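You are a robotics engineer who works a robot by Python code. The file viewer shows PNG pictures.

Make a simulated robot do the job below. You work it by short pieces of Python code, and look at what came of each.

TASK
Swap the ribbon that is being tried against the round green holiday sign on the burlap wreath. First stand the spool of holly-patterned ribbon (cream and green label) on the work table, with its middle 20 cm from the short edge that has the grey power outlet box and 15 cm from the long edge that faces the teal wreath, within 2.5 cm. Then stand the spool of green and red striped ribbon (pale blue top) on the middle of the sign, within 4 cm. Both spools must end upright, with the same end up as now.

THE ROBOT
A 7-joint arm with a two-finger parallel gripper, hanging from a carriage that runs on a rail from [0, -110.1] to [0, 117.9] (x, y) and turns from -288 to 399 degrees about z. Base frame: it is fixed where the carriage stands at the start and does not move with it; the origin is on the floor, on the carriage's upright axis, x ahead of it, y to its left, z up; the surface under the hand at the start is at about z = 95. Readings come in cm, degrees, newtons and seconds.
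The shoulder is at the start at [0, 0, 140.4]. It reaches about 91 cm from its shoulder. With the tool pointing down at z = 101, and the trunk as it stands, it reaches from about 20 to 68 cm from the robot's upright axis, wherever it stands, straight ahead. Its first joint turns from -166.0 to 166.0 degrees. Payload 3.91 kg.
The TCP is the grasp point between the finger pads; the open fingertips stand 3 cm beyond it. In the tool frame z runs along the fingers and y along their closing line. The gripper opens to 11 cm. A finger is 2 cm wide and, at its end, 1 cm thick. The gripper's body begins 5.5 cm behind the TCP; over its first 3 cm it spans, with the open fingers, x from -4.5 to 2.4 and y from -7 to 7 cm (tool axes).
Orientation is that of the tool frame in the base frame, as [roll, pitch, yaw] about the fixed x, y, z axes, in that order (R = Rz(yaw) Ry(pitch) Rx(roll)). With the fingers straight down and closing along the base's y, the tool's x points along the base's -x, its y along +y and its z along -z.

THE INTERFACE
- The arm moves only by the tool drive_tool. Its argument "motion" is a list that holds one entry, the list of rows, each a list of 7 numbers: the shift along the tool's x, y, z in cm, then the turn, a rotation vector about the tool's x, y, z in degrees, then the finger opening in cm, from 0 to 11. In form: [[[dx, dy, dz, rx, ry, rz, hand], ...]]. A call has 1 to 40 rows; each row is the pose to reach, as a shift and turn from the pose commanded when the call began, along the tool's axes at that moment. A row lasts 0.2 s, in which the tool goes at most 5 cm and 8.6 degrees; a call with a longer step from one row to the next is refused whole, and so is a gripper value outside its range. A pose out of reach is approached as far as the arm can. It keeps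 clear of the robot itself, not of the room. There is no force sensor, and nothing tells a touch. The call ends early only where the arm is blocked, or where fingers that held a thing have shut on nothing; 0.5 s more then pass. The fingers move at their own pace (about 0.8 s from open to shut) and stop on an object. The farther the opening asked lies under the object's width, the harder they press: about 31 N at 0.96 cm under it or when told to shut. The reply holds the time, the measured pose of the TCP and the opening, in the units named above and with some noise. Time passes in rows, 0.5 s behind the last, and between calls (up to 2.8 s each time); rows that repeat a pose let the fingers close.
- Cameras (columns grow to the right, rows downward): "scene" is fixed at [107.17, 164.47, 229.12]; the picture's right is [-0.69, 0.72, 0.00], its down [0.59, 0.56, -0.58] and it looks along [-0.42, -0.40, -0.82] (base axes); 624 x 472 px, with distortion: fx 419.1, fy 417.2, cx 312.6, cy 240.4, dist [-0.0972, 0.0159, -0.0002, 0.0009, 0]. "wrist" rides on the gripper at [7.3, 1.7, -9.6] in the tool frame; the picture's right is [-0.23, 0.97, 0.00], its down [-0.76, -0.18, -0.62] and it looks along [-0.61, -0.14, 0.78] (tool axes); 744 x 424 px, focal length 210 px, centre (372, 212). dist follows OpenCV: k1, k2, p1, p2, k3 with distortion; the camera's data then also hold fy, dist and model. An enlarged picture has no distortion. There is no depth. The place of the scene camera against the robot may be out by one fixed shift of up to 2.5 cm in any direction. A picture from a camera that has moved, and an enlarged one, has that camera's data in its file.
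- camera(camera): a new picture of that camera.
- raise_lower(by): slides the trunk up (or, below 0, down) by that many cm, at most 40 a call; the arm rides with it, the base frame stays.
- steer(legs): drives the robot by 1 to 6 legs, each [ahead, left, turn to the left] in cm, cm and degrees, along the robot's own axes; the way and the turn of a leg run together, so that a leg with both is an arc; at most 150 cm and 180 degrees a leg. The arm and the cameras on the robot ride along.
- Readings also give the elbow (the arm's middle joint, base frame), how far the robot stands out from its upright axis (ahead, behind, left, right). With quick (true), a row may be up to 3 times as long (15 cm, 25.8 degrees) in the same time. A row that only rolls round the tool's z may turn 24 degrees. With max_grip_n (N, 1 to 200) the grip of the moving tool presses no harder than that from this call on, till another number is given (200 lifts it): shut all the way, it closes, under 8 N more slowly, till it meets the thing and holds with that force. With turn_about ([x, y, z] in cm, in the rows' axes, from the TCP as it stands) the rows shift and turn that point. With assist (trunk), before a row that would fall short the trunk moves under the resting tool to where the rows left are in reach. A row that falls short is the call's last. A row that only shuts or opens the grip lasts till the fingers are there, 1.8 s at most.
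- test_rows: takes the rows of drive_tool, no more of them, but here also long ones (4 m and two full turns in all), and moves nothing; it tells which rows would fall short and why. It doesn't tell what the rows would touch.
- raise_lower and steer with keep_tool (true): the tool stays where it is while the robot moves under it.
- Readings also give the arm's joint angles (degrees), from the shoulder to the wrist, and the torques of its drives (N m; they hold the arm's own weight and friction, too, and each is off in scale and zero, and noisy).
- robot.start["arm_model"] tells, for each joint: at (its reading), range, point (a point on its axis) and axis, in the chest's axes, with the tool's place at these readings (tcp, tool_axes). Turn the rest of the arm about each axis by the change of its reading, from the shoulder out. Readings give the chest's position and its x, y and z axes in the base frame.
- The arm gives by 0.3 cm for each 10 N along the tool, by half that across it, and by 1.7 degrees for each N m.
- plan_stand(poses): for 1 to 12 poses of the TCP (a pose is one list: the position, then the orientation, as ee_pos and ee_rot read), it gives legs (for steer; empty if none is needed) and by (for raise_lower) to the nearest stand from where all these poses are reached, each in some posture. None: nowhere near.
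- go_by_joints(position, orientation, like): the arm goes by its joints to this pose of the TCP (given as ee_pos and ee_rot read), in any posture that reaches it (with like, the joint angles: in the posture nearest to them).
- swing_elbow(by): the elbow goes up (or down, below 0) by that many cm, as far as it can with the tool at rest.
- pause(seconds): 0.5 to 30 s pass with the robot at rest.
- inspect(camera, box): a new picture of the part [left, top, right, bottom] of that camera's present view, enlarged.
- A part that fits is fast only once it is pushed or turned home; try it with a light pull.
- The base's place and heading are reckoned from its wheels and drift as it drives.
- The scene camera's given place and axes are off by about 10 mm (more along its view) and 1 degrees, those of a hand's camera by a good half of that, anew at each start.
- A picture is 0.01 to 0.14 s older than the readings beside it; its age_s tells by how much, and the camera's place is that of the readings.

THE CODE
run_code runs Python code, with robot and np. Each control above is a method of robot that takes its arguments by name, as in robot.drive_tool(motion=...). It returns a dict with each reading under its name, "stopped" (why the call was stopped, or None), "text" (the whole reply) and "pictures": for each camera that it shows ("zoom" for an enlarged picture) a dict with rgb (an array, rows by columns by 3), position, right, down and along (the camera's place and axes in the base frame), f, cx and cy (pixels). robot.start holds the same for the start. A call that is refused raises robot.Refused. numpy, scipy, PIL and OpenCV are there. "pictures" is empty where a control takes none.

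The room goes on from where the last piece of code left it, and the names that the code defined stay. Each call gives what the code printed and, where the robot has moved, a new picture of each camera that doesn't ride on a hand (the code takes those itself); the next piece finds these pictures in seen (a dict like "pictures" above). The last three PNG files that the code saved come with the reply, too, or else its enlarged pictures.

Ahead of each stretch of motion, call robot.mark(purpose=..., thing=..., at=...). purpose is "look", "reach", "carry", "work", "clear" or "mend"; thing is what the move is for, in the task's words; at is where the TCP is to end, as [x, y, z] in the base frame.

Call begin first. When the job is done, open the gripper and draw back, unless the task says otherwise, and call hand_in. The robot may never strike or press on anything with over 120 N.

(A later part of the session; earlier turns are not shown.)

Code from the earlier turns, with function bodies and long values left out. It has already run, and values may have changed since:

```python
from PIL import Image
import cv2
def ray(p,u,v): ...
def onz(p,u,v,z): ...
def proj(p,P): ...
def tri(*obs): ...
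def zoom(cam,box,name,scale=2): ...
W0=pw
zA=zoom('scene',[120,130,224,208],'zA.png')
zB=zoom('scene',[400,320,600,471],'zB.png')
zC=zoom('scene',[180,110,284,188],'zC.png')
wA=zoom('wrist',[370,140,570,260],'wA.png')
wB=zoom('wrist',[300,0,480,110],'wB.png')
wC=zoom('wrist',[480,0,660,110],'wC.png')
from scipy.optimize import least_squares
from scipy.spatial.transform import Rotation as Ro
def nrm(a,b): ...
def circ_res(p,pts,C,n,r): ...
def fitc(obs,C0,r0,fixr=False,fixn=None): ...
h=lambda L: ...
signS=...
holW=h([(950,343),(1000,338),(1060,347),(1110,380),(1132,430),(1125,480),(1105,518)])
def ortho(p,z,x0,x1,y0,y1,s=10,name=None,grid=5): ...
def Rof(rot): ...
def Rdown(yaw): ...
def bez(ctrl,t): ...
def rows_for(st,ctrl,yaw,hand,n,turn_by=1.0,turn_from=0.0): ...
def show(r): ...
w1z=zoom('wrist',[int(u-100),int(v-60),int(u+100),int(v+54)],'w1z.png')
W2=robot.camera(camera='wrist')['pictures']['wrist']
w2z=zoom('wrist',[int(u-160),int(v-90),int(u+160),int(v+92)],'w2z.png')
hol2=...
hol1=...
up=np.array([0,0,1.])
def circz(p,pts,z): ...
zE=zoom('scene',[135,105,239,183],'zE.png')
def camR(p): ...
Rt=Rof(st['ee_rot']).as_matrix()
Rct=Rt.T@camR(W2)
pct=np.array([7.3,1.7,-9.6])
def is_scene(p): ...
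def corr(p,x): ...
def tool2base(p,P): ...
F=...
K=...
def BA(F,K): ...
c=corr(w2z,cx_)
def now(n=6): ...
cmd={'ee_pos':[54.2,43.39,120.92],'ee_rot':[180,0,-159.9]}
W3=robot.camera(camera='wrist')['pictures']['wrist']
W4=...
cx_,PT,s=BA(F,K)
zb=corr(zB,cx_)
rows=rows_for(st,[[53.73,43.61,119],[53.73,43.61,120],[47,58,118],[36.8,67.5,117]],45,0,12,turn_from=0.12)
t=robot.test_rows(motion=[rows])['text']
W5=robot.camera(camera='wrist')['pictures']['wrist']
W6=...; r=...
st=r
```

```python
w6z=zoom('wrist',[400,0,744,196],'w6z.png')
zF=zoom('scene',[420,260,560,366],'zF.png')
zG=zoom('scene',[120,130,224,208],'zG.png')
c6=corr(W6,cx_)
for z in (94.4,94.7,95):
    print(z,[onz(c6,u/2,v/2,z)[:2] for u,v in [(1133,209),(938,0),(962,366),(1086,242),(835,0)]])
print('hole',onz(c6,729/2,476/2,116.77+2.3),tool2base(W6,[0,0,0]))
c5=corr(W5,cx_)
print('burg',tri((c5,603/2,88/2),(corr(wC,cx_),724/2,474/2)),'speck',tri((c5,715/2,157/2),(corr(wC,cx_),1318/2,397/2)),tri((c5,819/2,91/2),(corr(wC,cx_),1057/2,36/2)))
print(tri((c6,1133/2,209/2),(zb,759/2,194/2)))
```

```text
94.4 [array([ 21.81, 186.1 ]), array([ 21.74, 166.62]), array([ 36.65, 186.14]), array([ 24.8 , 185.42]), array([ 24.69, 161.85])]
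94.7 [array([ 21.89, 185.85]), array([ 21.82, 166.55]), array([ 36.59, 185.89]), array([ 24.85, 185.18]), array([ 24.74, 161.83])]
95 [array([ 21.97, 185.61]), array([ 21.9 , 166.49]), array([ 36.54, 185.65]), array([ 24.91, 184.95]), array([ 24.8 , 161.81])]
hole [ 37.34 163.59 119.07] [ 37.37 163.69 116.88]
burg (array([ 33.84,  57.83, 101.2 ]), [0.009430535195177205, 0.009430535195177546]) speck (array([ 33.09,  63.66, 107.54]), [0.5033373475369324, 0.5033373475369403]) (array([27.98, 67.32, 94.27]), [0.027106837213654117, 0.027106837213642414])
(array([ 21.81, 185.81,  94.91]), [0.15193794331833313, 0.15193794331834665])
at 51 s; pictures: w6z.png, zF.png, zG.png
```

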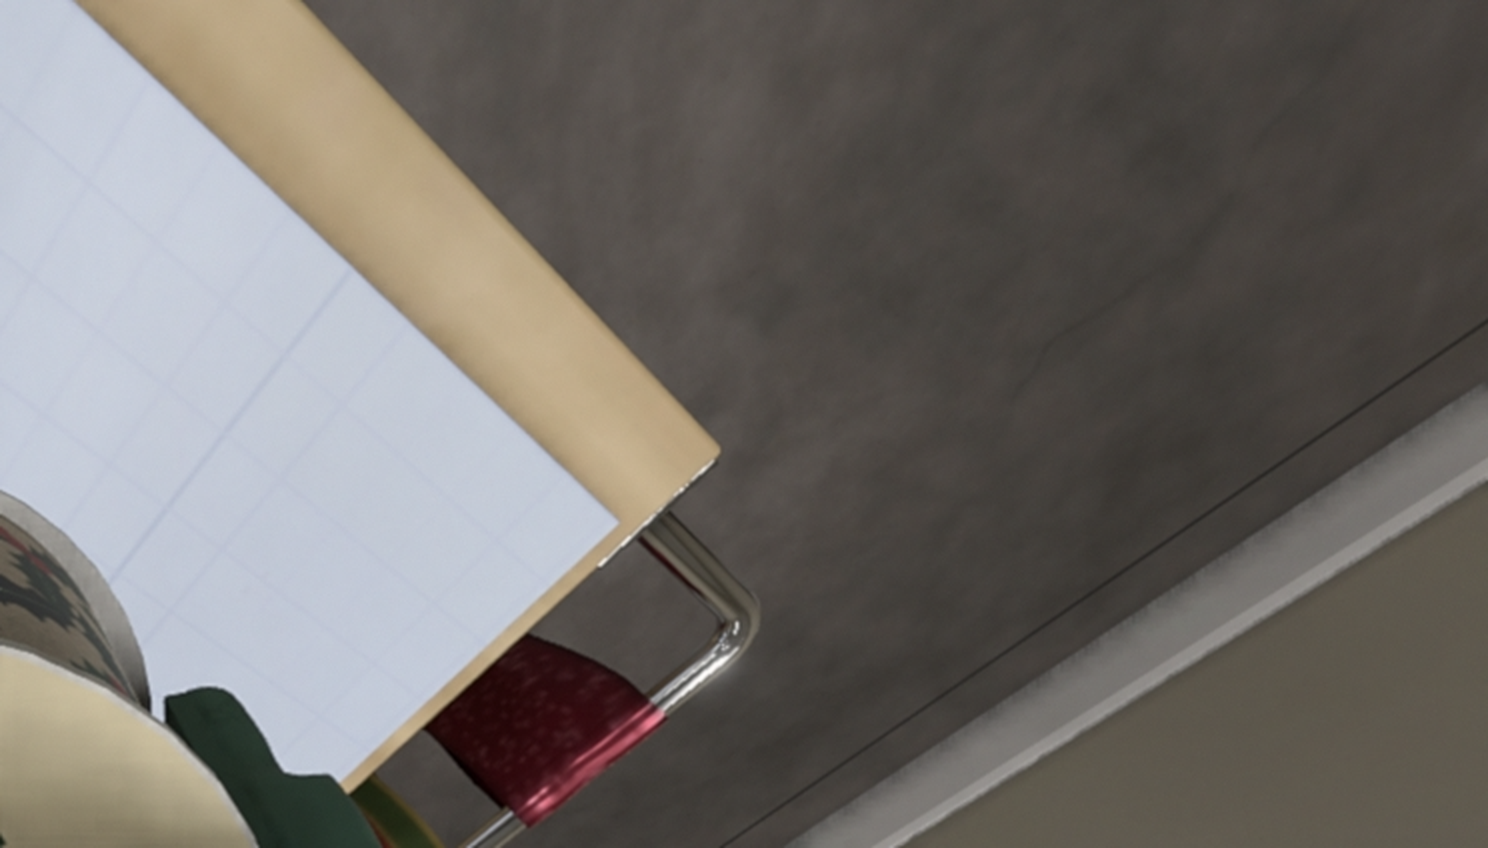

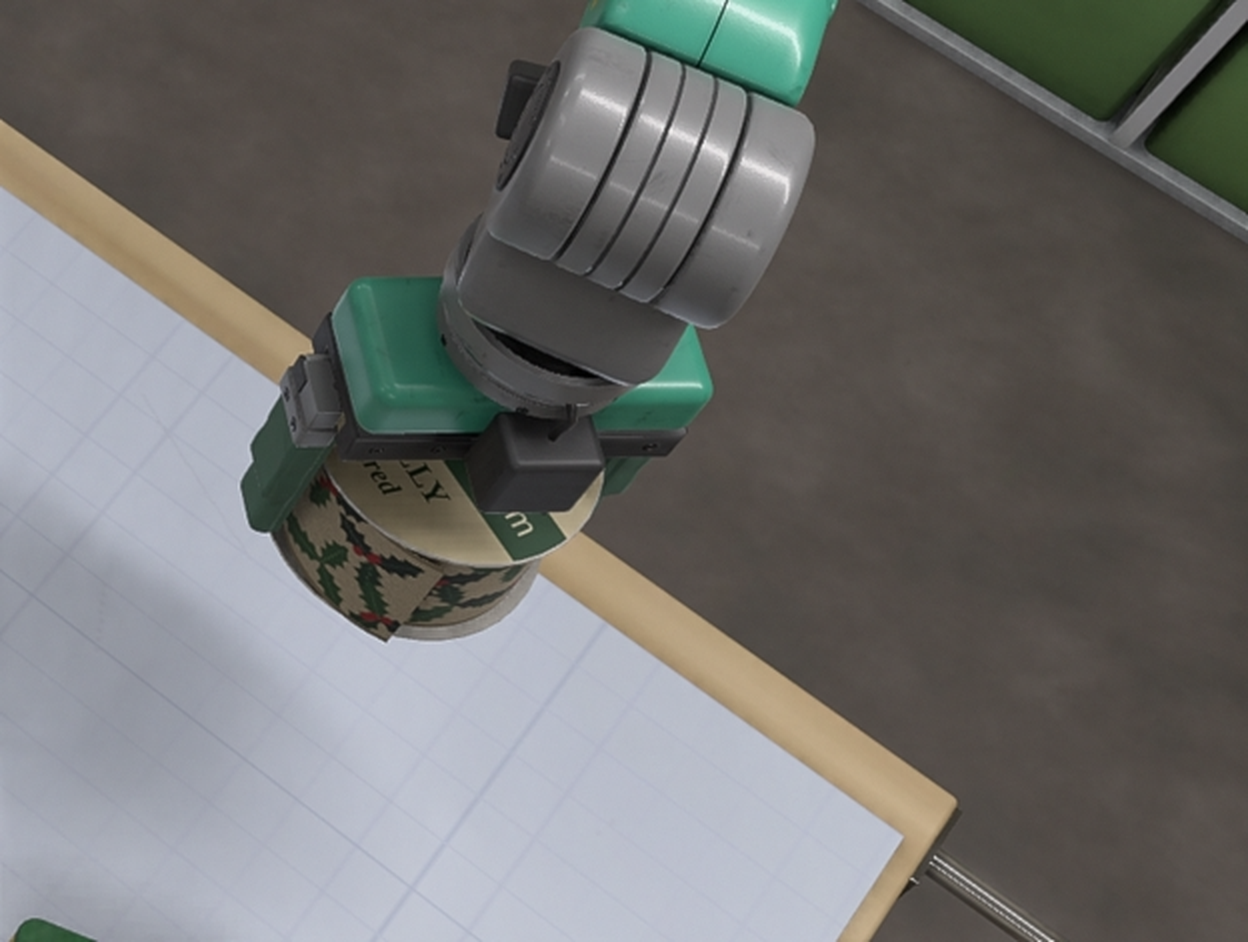

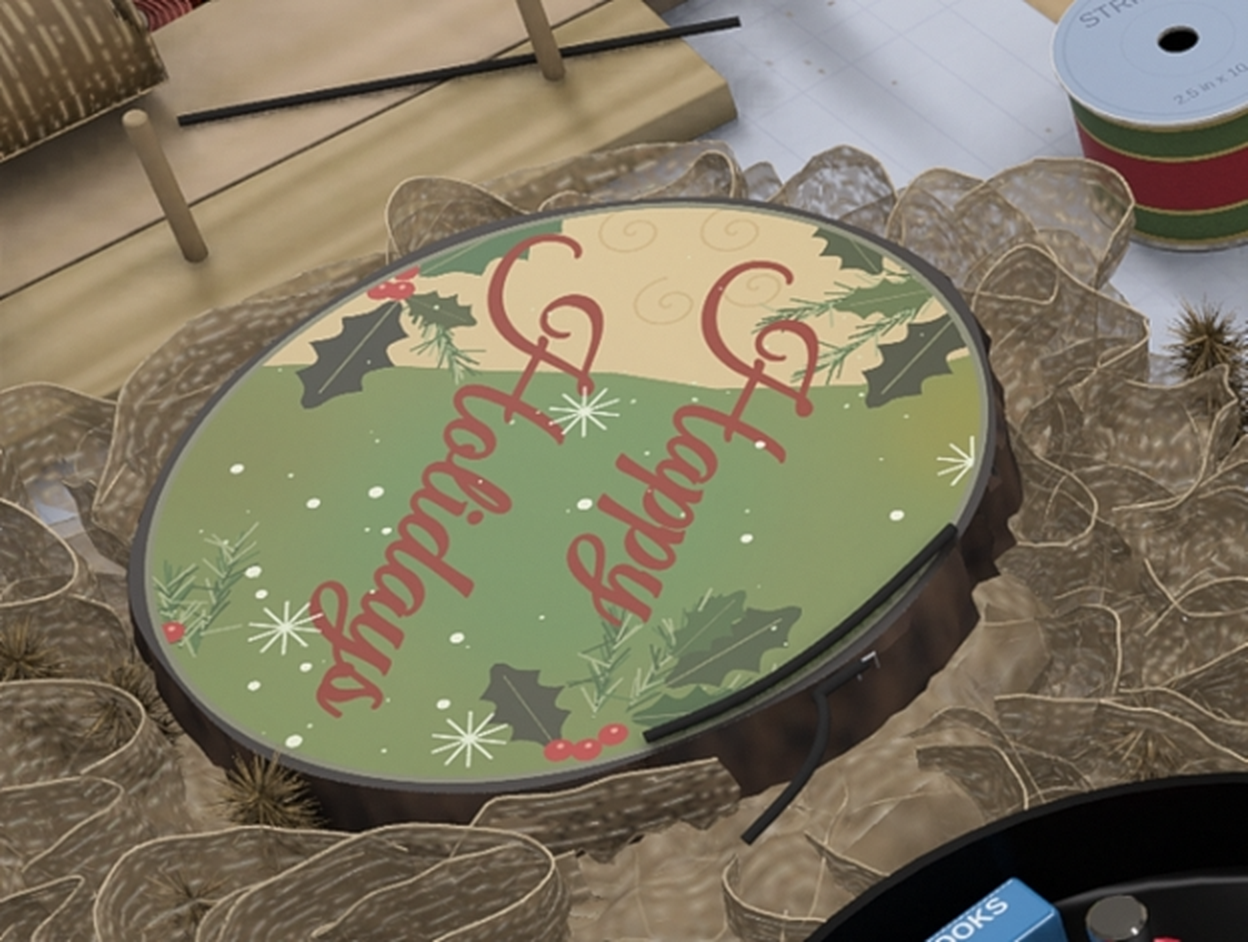

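```python
robot.mark(purpose='carry',thing='spool of holly-patterned ribbon',at=[36.8,165.85,98.85])
cmd={'ee_pos':[37.42,163.64,116.85],'ee_rot':[180,0,-135.9]}
rows=rows_for(cmd,[[36.8,165.85,112],[36.8,165.85,108],[36.8,165.85,98.85]],None,0,12)
print(robot.test_rows(motion=[rows])['text'])
r=robot.drive_tool(motion=[rows]);show(r);st=r
W7=robot.camera(camera='wrist')['pictures']['wrist']
Image.fromarray(W7['rgb']).resize((1488,848),Image.LANCZOS).save('w7.png')
zH=zoom('scene',[410,290,540,388],'zH.png')
print(tool2base(W7,[0,0,0]))
```

```text
every row is in reach
{'stopped': None, 'time_s': 53.7, 'ee_pos': [36.79, 165.74, 98.82], 'ee_rot': [180.0, 0.0, -135.9], 'gripper_width': 9.84, 'joint angles': [-82.8, 73.6, 99.0, 55.9, -81.0, -73.6, -20.5], 'joint torques': [0.19, 19.25, -6.11, 1.69, 0.21, 0.32, 0.26], 'elbow': [8.38, 148.99, 129.49], 'robot x, y, heading': [0.34, 115.83, -0.6]}
[ 36.87 165.91  98.89]
at 54 s; pictures: scene, w7.png, zH.png
```

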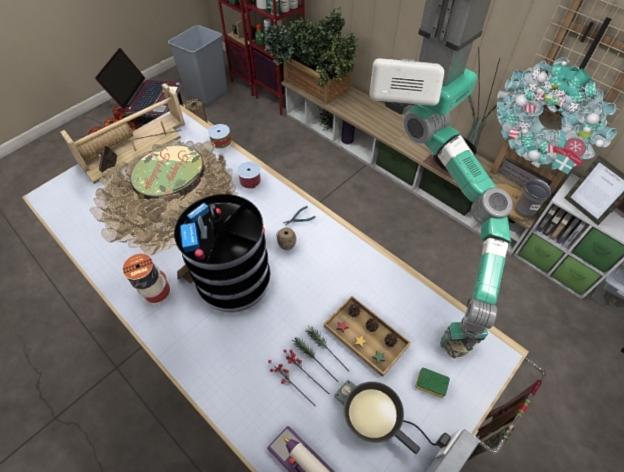

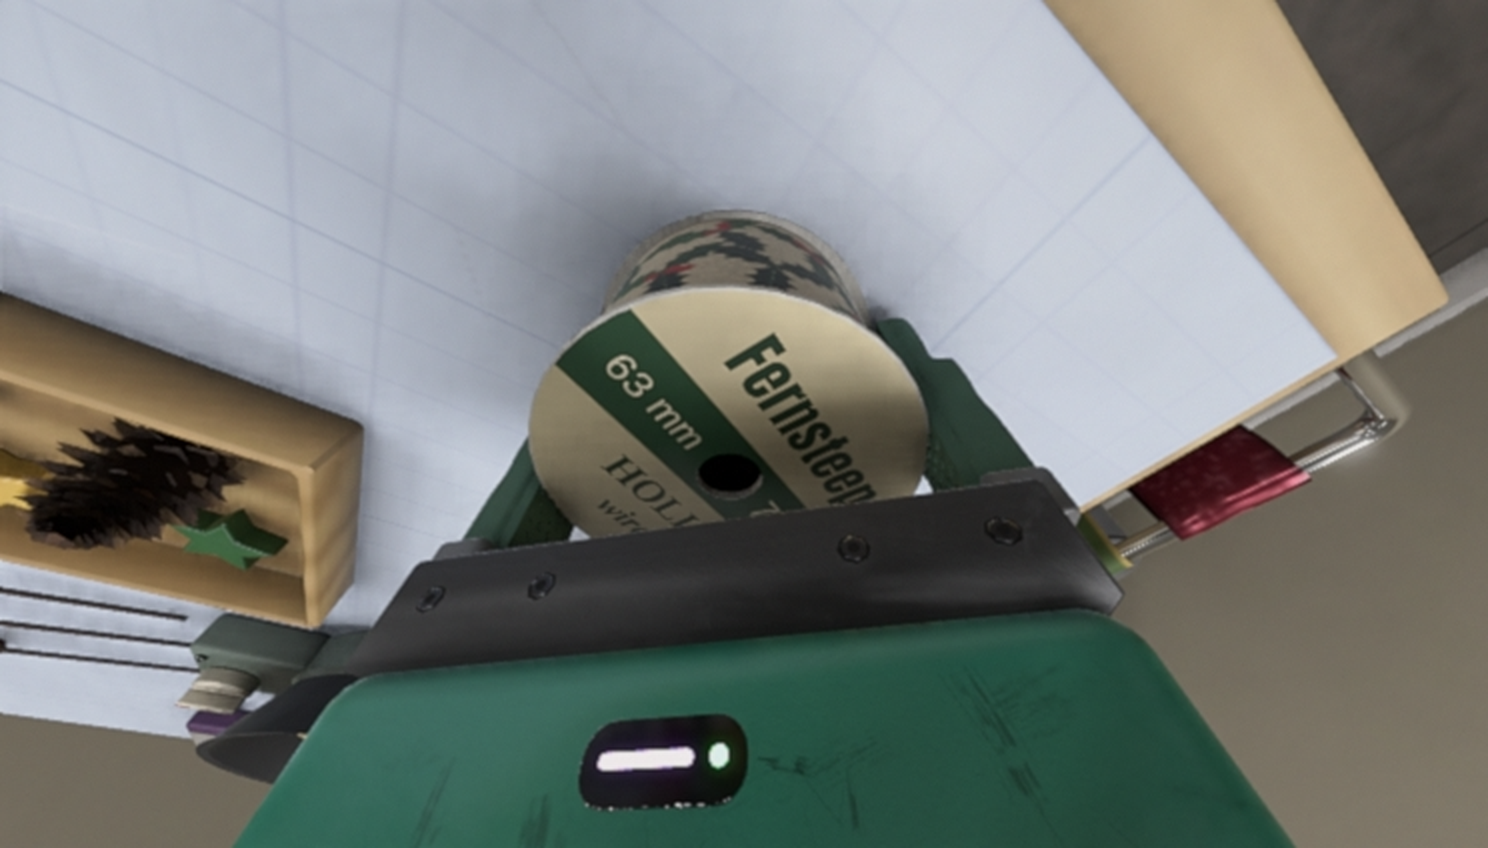

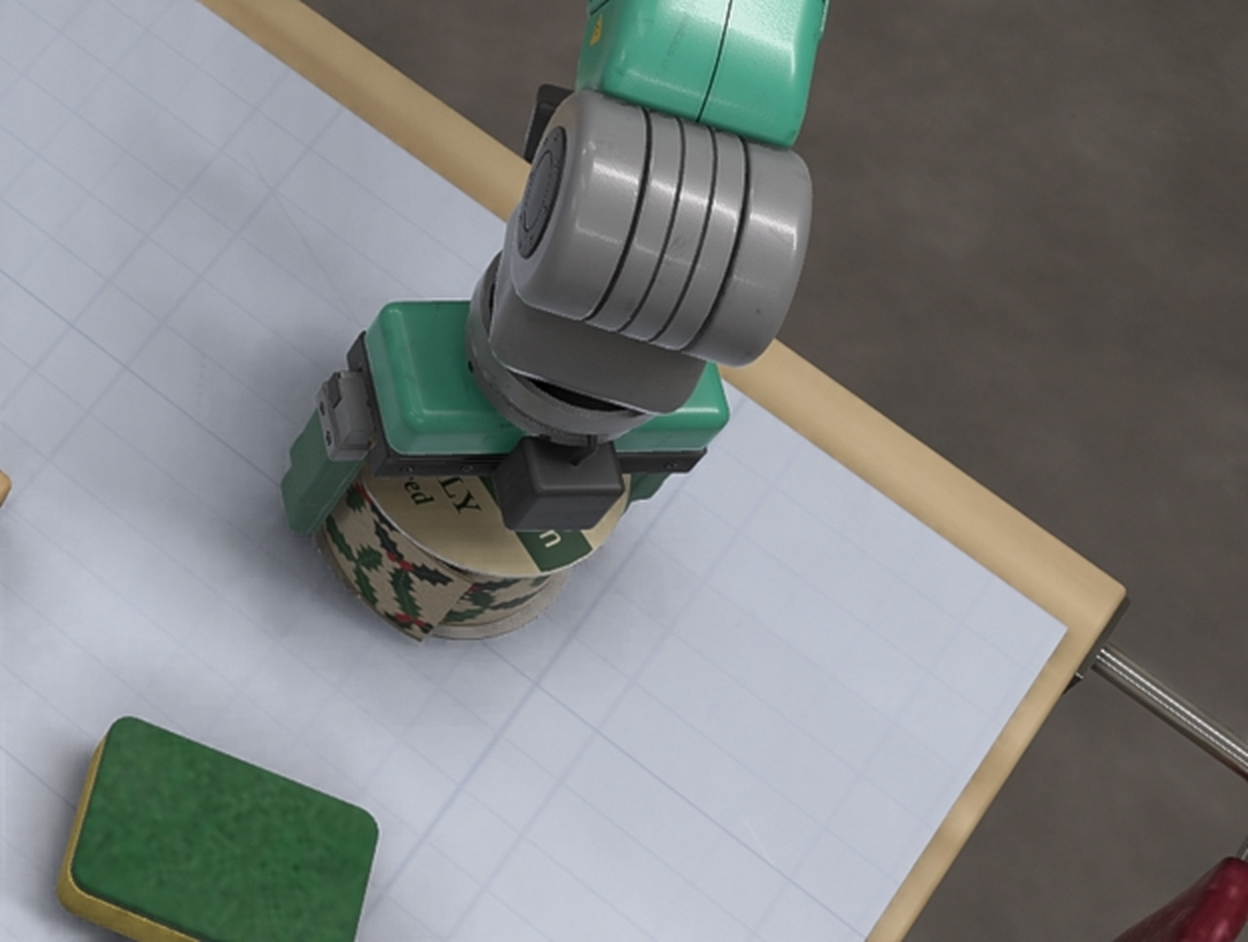

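```python
c7=corr(W7,cx_);c6z=corr(w6z,cx_)
print('corner',tri((c7,1448/2,298/2),(c6z,720/2,452/2)))
print('mat corner',tri((c7,1337/2,356/2),(c6z,619/2,522/2)))
print('line end',tri((c7,1152/2,135/2),(c6z,352/2,268/2)))
bot=h([(612,285),(640,245),(690,215),(735,209),(790,221),(835,253),(862,295)])
for z in (94.2,94.5,94.8): print(z,circz(c7,bot,z))
top=h([(528,420),(540,378),(580,328),(632,299),(720,285),(800,296),(870,330),(915,380),(930,430),(920,480),(545,485)])
for z in (100.8,101.1,101.4): print(z,circz(c7,top,z))
print(np.mean([robot.camera(camera='wrist').get('joint torques',[0]*7) for _ in range(4)],0))
```

```text
corner (array([ 21.69, 186.35,  94.07]), [0.035978732830328146, 0.035978732830329256])
mat corner (array([ 24.78, 185.34,  94.47]), [0.002258652512964757, 0.00225865251295589])
line end (array([ 24.79, 172.16,  94.46]), [0.013813205291454966, 0.013813205291456675])
94.2 (array([ 36.97, 165.9 ,   5.07]), np.float64(0.015243950450483977))
94.5 (array([ 36.83, 165.82,   4.96]), np.float64(0.014930168554727044))
94.8 (array([ 36.68, 165.74,   4.86]), np.float64(0.014616386658971038))
100.8 (array([ 37.03, 165.94,   5.17]), np.float64(0.016761283784036112))
101.1 (array([ 36.76, 165.79,   4.97]), np.float64(0.016130718404040442))
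101.4 (array([ 36.49, 165.64,   4.78]), np.float64(0.015500153024049107))
[0. 0. 0. 0. 0. 0. 0.]
at 54 s; pictures: none, as the robot has not moved
```

```python
cmd={'ee_pos':[36.85,165.85,98.86],'ee_rot':[180,0,-135.9]}
ctrl=[[36.85,165.85,108],[36.85,165.85,112],[36.85,165.85,116],[36.85,165.85,119],[32,150,118],[27,131.6,117]]
rows=[[0,0,0,0,0,0,11]]+rows_for(cmd,ctrl,14.4,11,17,turn_from=0.18)
print(np.array(rows)[:8]);t=robot.test_rows(motion=[rows])['text'];print(t)
if 'every row' in t:
    robot.mark(purpose='clear',thing='spool of holly-patterned ribbon',at=[27,131.6,117])
    r=robot.drive_tool(motion=[rows]);show(r);st=r
    zH=zoom('scene',[410,290,540,388],'zH.png')
    ortho(corr(zH,cx_),101.3,15,55,150,192,20,'oH.png')
    W8=robot.camera(camera='wrist')['pictures']['wrist']
    Image.fromarray(W8['rgb']).resize((1488,848),Image.LANCZOS).save('w8.png')
```

```text
[[  0.     0.     0.     0.     0.     0.    11.  ]
 [  0.    -0.    -0.43   0.    -0.     0.    11.  ]
 [  0.    -0.    -1.71   0.    -0.     0.    11.  ]
 [  0.    -0.    -3.8    0.    -0.     0.    11.  ]
 [  0.01  -0.    -6.61   0.    -0.     0.    11.  ]
 [  0.07  -0.04 -10.07   0.    -0.     0.68  11.  ]
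 [  0.62  -0.35 -13.98   0.    -0.     3.52  11.  ]
 [  3.14  -1.76 -17.09   0.    -0.     6.63  11.  ]]
every row is in reach
{'stopped': None, 'time_s': 57.9, 'ee_pos': [27.05, 131.52, 116.93], 'ee_rot': [180.0, -0.3, -165.4], 'gripper_width': 10.99, 'joint angles': [-98.0, 88.1, 94.6, 139.4, -85.4, -88.7, -56.7], 'joint torques': [0.02, 11.85, -6.81, 1.79, 0.08, 0.1, 0.18], 'elbow': [-0.77, 151.8, 138.64], 'robot x, y, heading': [0.33, 115.83, -0.6]}
at 58 s; pictures: scene, zH.png, oH.png, w8.png
```

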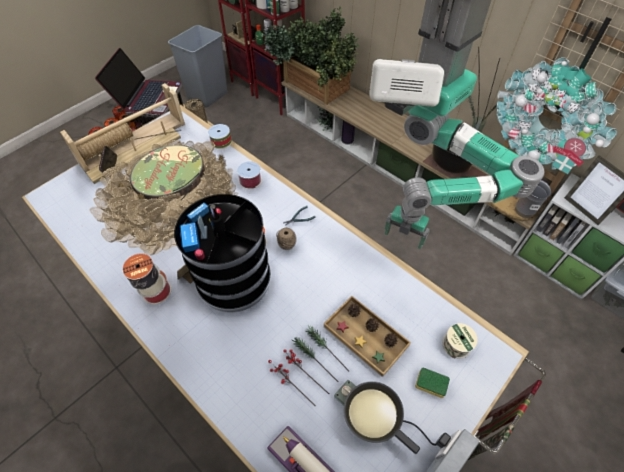

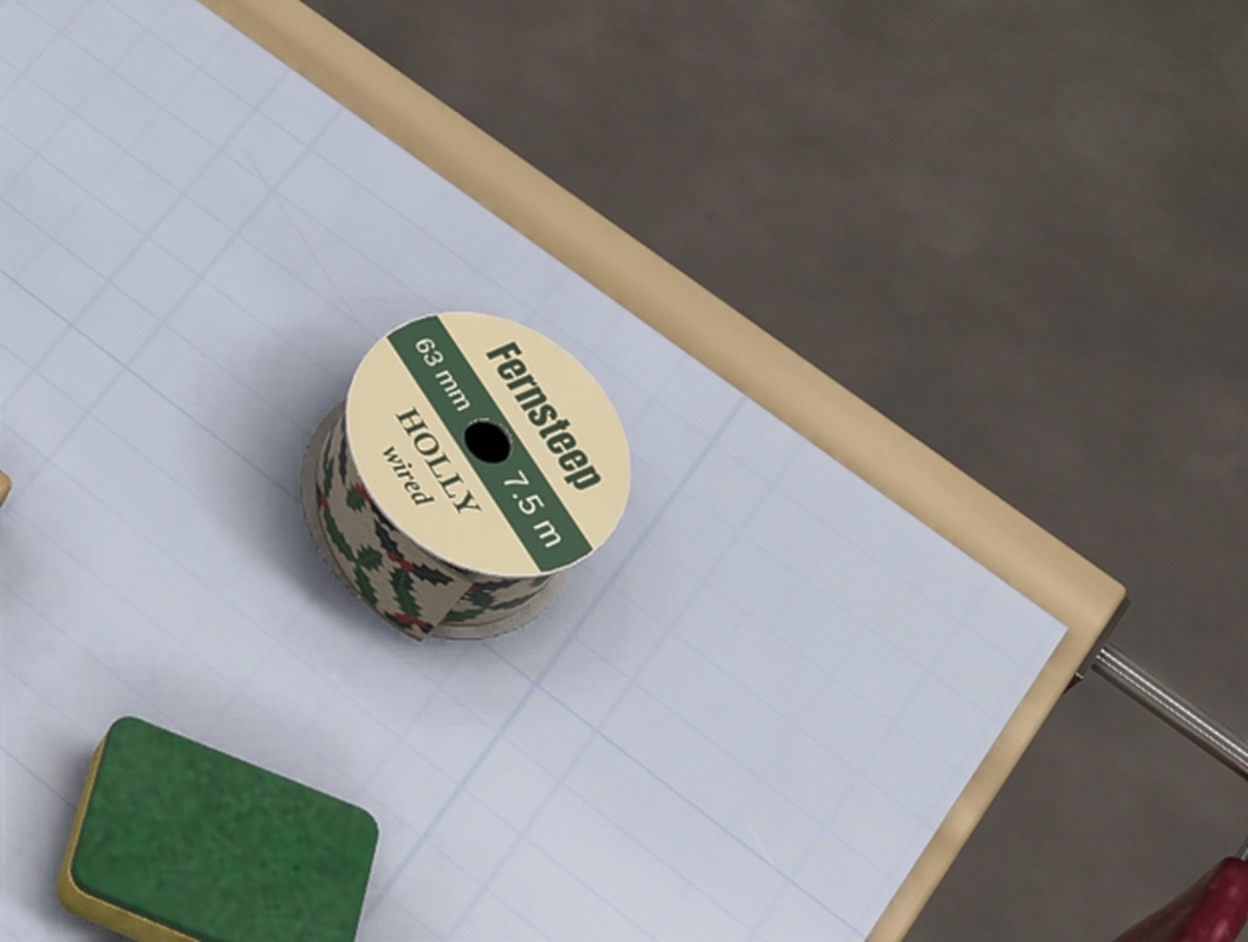

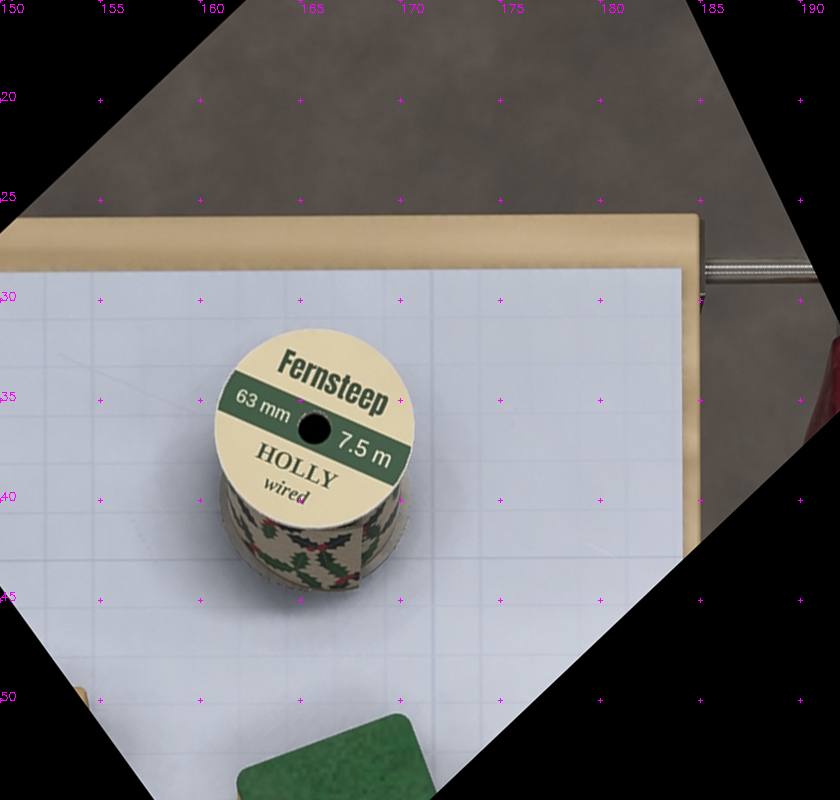

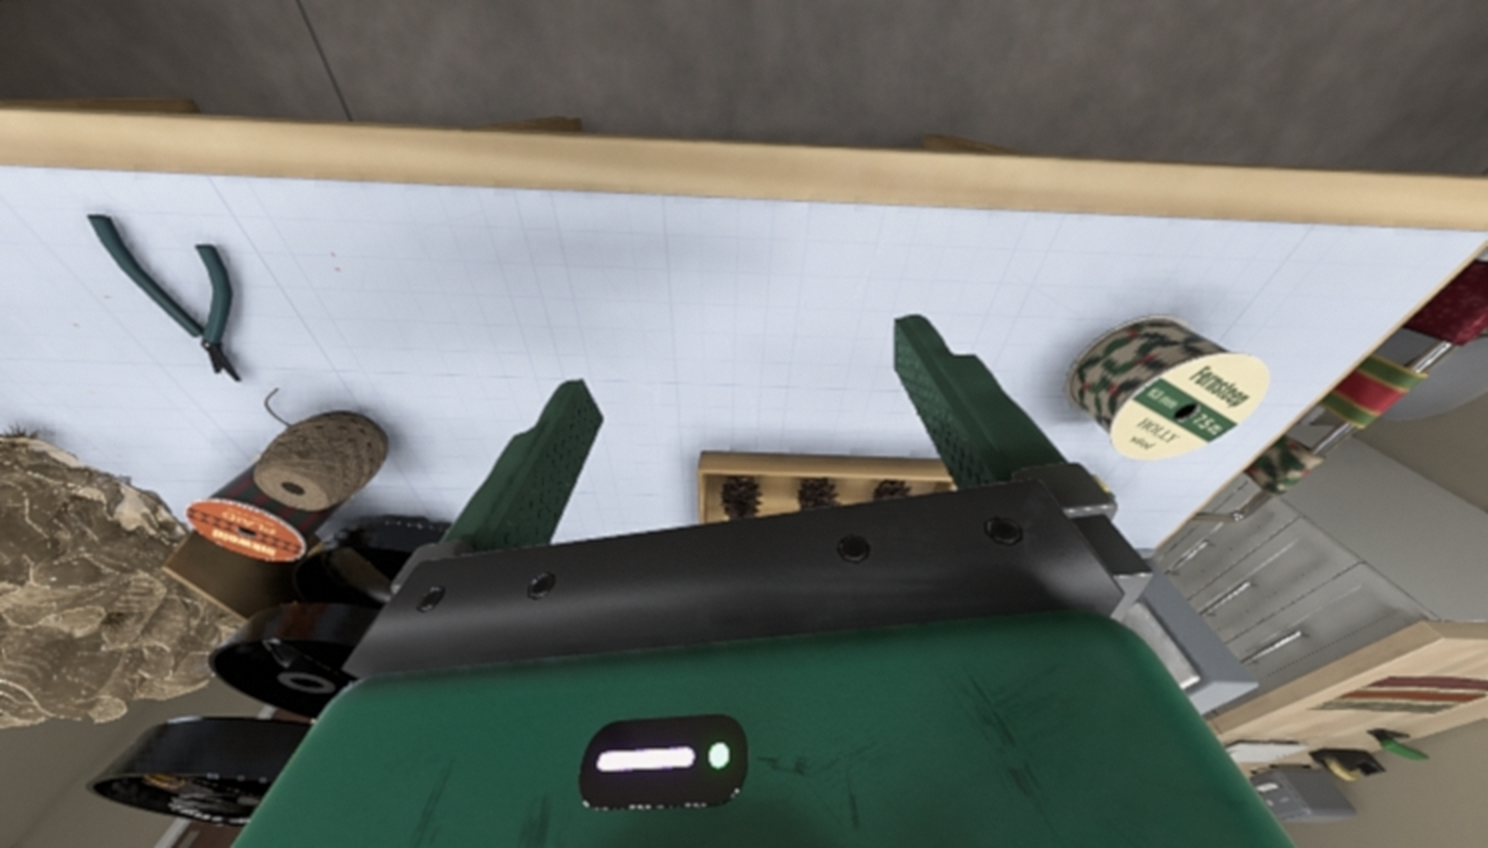

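```python
cH=corr(zH,cx_);Ph=onz(cH,488/2,441/2,101.2);Pc=onz(cH,1127/2,588/2,94.45);Pe=onz(cH,680/2,270/2,94.45);Ps=onz(cH,895/2,941/2,94.45)
print(Ph,Pc,'from long',Ph[0]-Pe[0],'from short',Ps[1]-Ph[1])
robot.mark(purpose='reach',thing='spool of green and red striped ribbon',at=[26.5,27.85,98.9])
r=robot.steer(legs=[[0,-103.7,0]]);show(r);st=r
W9=robot.camera(camera='wrist')['pictures']['wrist']
Image.fromarray(W9['rgb']).resize((1488,848),Image.LANCZOS).save('w9.png')
u,v=proj(W9,[26.5,27.85,101.2]);w9z=zoom('wrist',[int(u-110),int(v-64),int(u+110),int(v+61)],'w9z.png')
print(tool2base(W9,[0,0,0]))
```

```text
[ 36.34 165.71 101.2 ] [ 21.3  185.91  94.45] from long 14.94769308017544 from short 20.19227947218826
{'stopped': None, 'time_s': 63.3, 'ee_pos': [27.17, 28.65, 116.88], 'ee_rot': [-179.9, -0.3, -165.3], 'gripper_width': 10.99, 'joint angles': [-98.0, 88.1, 94.6, 139.3, -85.5, -88.7, -56.6], 'joint torques': [-0.64, 11.88, -6.66, 1.56, 0.05, 0.07, 0.17], 'elbow': [-0.78, 48.88, 138.7], 'robot x, y, heading': [0.37, 13.06, -0.2]}
[ 27.26  28.79 116.93]
at 63 s; pictures: scene, w9.png, w9z.png
```

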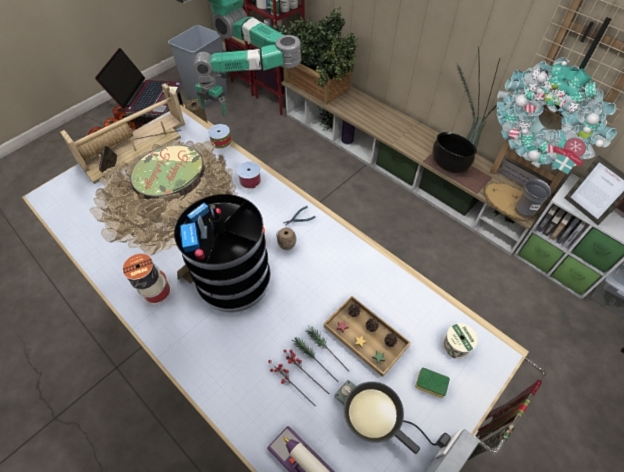

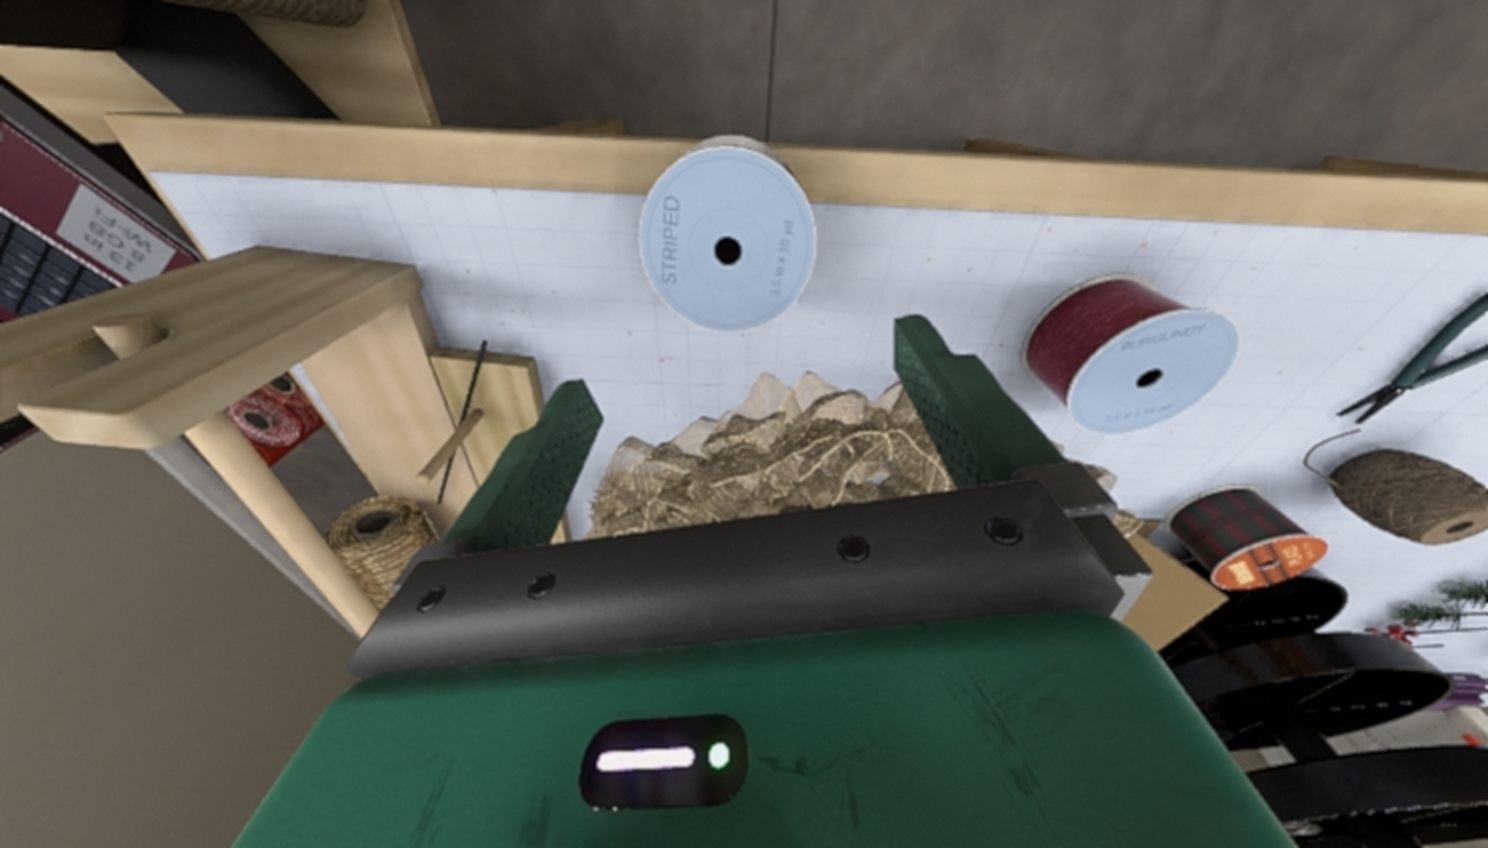

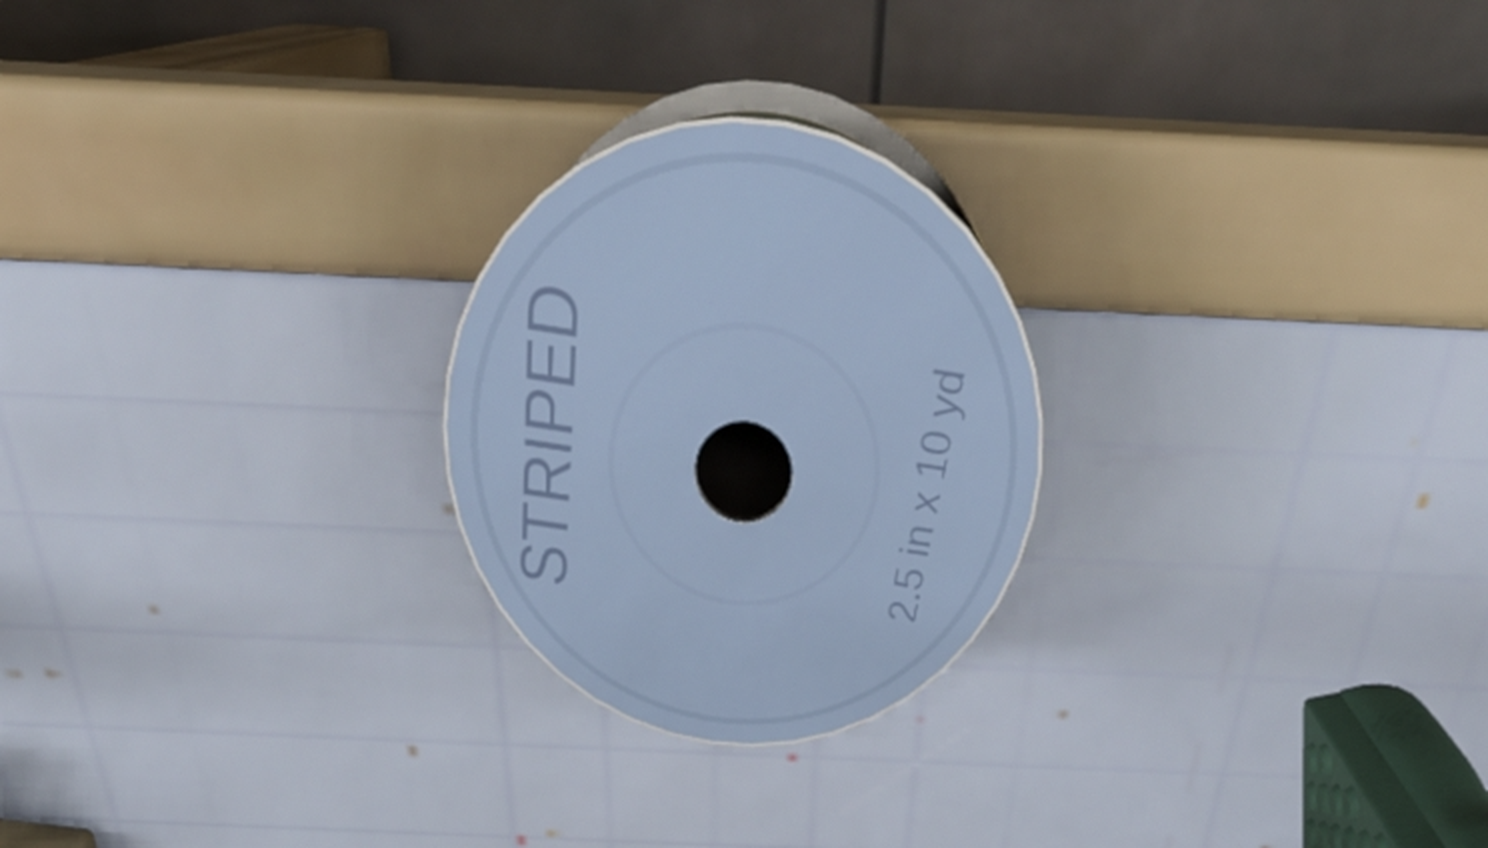

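```python
c9=corr(w9z,cx_)
s9=h([(443,420),(457,322),(503,230),(577,163),(660,126),(735,116),(830,131),(915,180),(985,250),(1030,340),(1043,440),(1028,540),(985,628),(915,697),(830,737),(750,746),(660,733),(575,688),(505,615),(460,522)])
for z in (100.9,101.2,101.5): print(z,circz(c9,s9,z))
C,_=circz(c9,s9,101.2)
cmd={'ee_pos':list(tool2base(W9,[0,0,0])),'ee_rot':list(Ro.from_matrix(camR(W9)@Rct.T).as_euler('xyz',degrees=True))};print(cmd)
rows=rows_for(cmd,[[C[0],C[1],113],[C[0],C[1],105.6]],14.7,11,7)
r=robot.drive_tool(motion=[rows]);show(r);st=r
W10=robot.camera(camera='wrist')['pictures']['wrist']
w10z=zoom('wrist',[240,85,504,235],'w10z.png')
print(tool2base(W10,[0,0,0]))
```

```text
100.9 (array([26.84, 27.99,  5.25]), np.float64(0.0222021536106985))
101.2 (array([26.75, 28.  ,  5.19]), np.float64(0.021945240099755823))
101.5 (array([26.66, 28.01,  5.13]), np.float64(0.021688326588813433))
{'ee_pos': [np.float64(27.260460065675936), np.float64(28.789103354054213), np.float64(116.92560145974743)], 'ee_rot': [np.float64(179.93999580892057), np.float64(-0.17792914071534016), np.float64(-165.1550441632494)]}
{'stopped': None, 'time_s': 65.0, 'ee_pos': [26.66, 27.87, 105.63], 'ee_rot': [-179.9, -0.3, -165.3], 'gripper_width': 10.99, 'joint angles': [-97.3, 79.8, 112.9, 135.3, -66.6, -81.9, -57.0], 'joint torques': [-1.12, 11.85, -6.2, 3.52, 0.23, 0.23, 0.23], 'elbow': [-0.69, 47.86, 132.53], 'robot x, y, heading': [0.36, 13.04, -0.2]}
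[ 26.68  27.79 105.53]
at 65 s; pictures: scene, w10z.png
```

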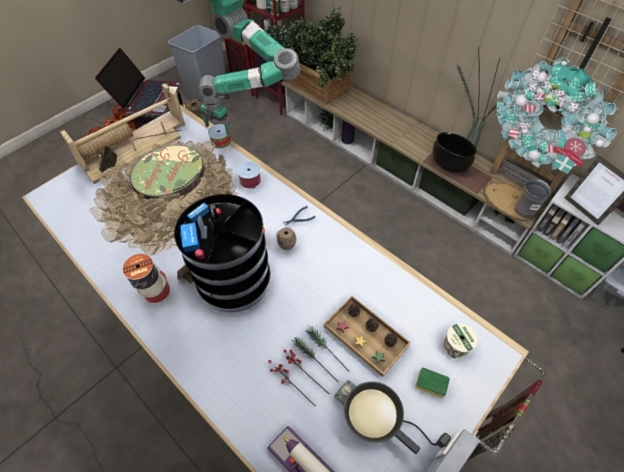

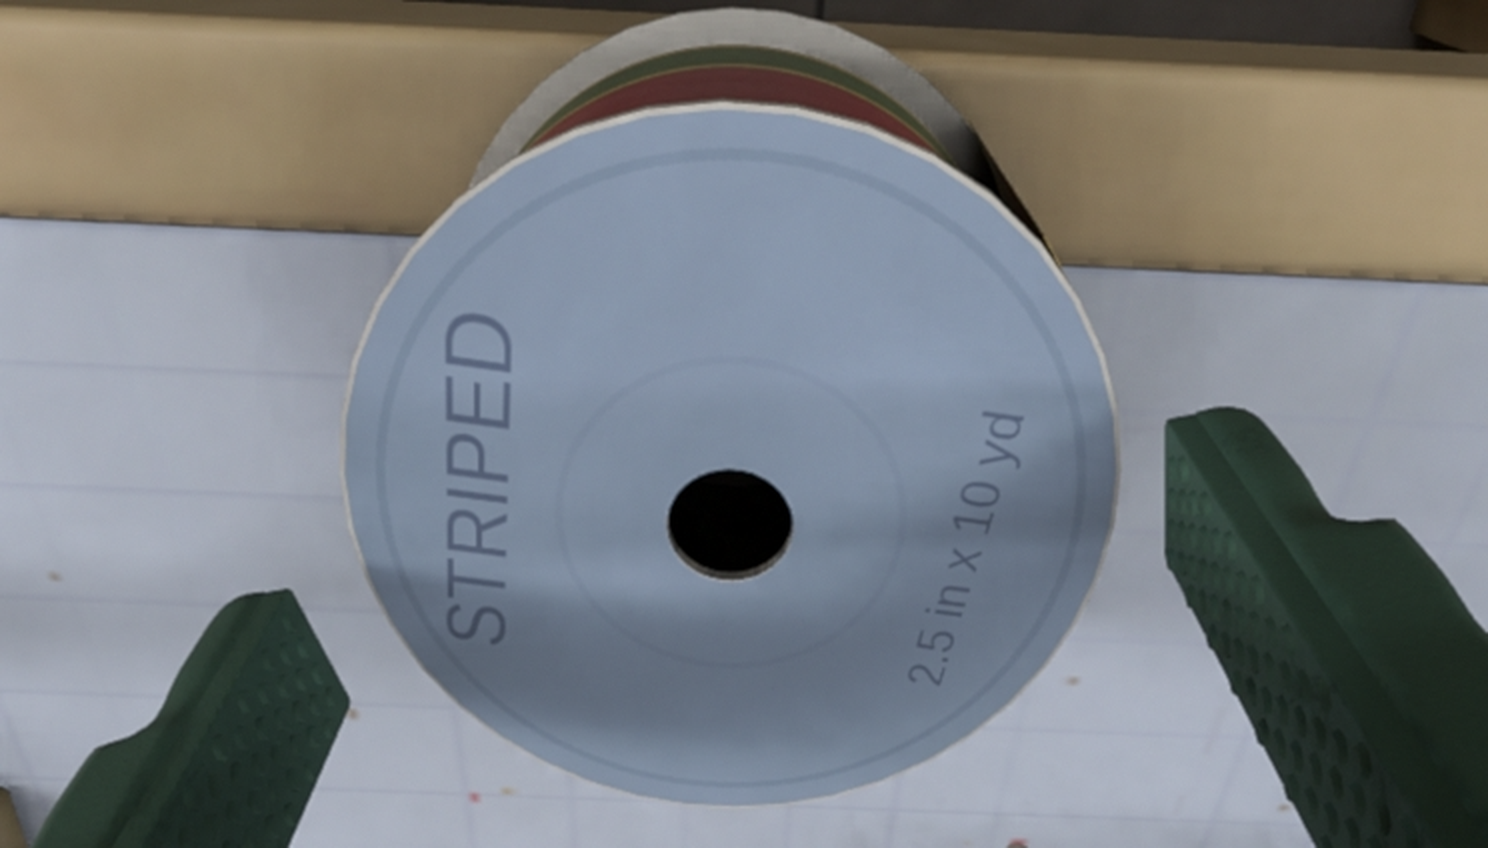

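```python
c10=corr(w10z,cx_)
s10=h([(342,460),(352,360),(378,297),(415,241),(468,190),(522,153),(590,123),(655,108),(730,101),(800,107),(870,123),(935,152),(992,192),(1040,238),(1078,295),(1105,355),(1119,460),(1107,545),(1068,625),(1000,705),(910,768),(820,798),(735,806),(640,797),(550,768),(465,712),(400,640),(358,555)])
print(fitc([(c9,s9),(c10,s10)],[26.7,28,101],5.1,fixn=up),tri((c9,744/2,471/2),(c10,730/2,524/2)))
T=tool2base(W10,[0,0,0]);Rn=camR(W10)@Rct.T
for z in (100.9,101.2,101.5):
    C,e=circz(c10,s10,z);print(z,C,e,Rn.T@(np.r_[C[:2],z]-T))
tips=np.array([onz(c10,u/2,v/2,T[2]-3) for u,v in [(289,589),(351,703),(1166,421),(1166,564)]]);print((tips-T)@Rn)
print(tri((c9,792/2,758/2),(c10,1017/2,844/2)),tri((c9,521/2,840/2),(c10,474/2,797/2)),tri((c9,1063/2,714/2),(c10,1073/2,681/2)),tri((c9,153/2,609/2),(c10,55/2,576/2)))
```

```text
(array([ 26.77,  27.91, 101.07]), array([0., 0., 1.]), np.float64(5.242172262822613), np.float64(0.06134689559661439)) (array([ 26.79,  27.93, 101.01]), [0.06750500672931016, 0.06750500672930236])
100.9 [26.86 27.84  5.32] 0.030336034543052098 [-0.22  0.01  4.63]
101.2 [26.69 27.84  5.21] 0.029710359021605234 [-0.05  0.05  4.33]
101.5 [26.53 27.84  5.1 ] 0.029084683500158772 [0.11 0.1  4.03]
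[[ 0.94 -5.51  3.01]
 [-0.96 -5.51  3.  ]
 [ 0.92  5.5   3.  ]
 [-1.04  5.5   2.99]]
(array([ 28.49,  30.07, 106.56]), [1.3716161185586893, 1.371616118558697]) (array([38.17, 22.04, 94.43]), [0.09106498945498073, 0.09106498945498097]) (array([34.2 , 35.7 , 94.13]), [0.04646494057315368, 0.046464940573143036]) (array([32.25, 14.04, 94.67]), [0.08565811325818491, 0.08565811325817718])
at 65 s; pictures: none, as the robot has not moved
```

```python
cmd={'ee_pos':[26.68,27.8,105.58],'ee_rot':[-179.95,-0.25,-165.3]}
rows=rows_for(cmd,[[26.77,27.85,105],[26.77,27.85,98.75]],None,11,7)
r=robot.drive_tool(motion=[rows]);show(r)
W11=robot.camera(camera='wrist')['pictures']['wrist']
Image.fromarray(W11['rgb']).resize((1488,848),Image.LANCZOS).save('w11.png')
if r['stopped'] is None and abs(r['ee_pos'][2]-98.75)<0.35:
    r=robot.drive_tool(motion=[[[0,0,0,0,0,0,0]]],max_grip_n=16);show(r)
    W12=robot.camera(camera='wrist')['pictures']['wrist']
    Image.fromarray(W12['rgb']).resize((1488,848),Image.LANCZOS).save('w12.png')
st=r
zI=zoom('scene',[180,90,284,168],'zI.png')
cG=corr(zG,cx_);P=np.array([onz(cG,u,v,107.7)[:2] for u,v in signS],np.float32);print(cv2.fitEllipse(P))
```

```text
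{'stopped': None, 'time_s': 66.7, 'ee_pos': [26.61, 27.94, 98.63], 'ee_rot': [-179.9, -0.3, -165.3], 'gripper_width': 10.99, 'joint angles': [-96.9, 74.5, 121.3, 128.8, -57.9, -77.3, -55.1], 'joint torques': [-0.49, 11.83, -6.26, 5.2, 0.27, 0.17, 0.18], 'elbow': [-0.71, 47.2, 128.82], 'robot x, y, heading': [0.37, 13.03, -0.2]}
{'stopped': None, 'time_s': 67.7, 'ee_pos': [26.62, 27.94, 98.64], 'ee_rot': [-179.9, -0.3, -165.3], 'gripper_width': 9.99, 'joint angles': [-96.9, 74.5, 121.3, 128.8, -57.9, -77.3, -55.1], 'joint torques': [-0.45, 11.78, -6.42, 4.87, 0.24, 0.01, 0.14], 'elbow': [-0.71, 47.2, 128.82], 'robot x, y, heading': [0.37, 13.03, -0.2]}
((60.50400161743164, 37.56166076660156), (28.472658157348633, 30.987478256225586), 86.57804870605469)
at 68 s; pictures: scene, w11.png, w12.png, zI.png
```

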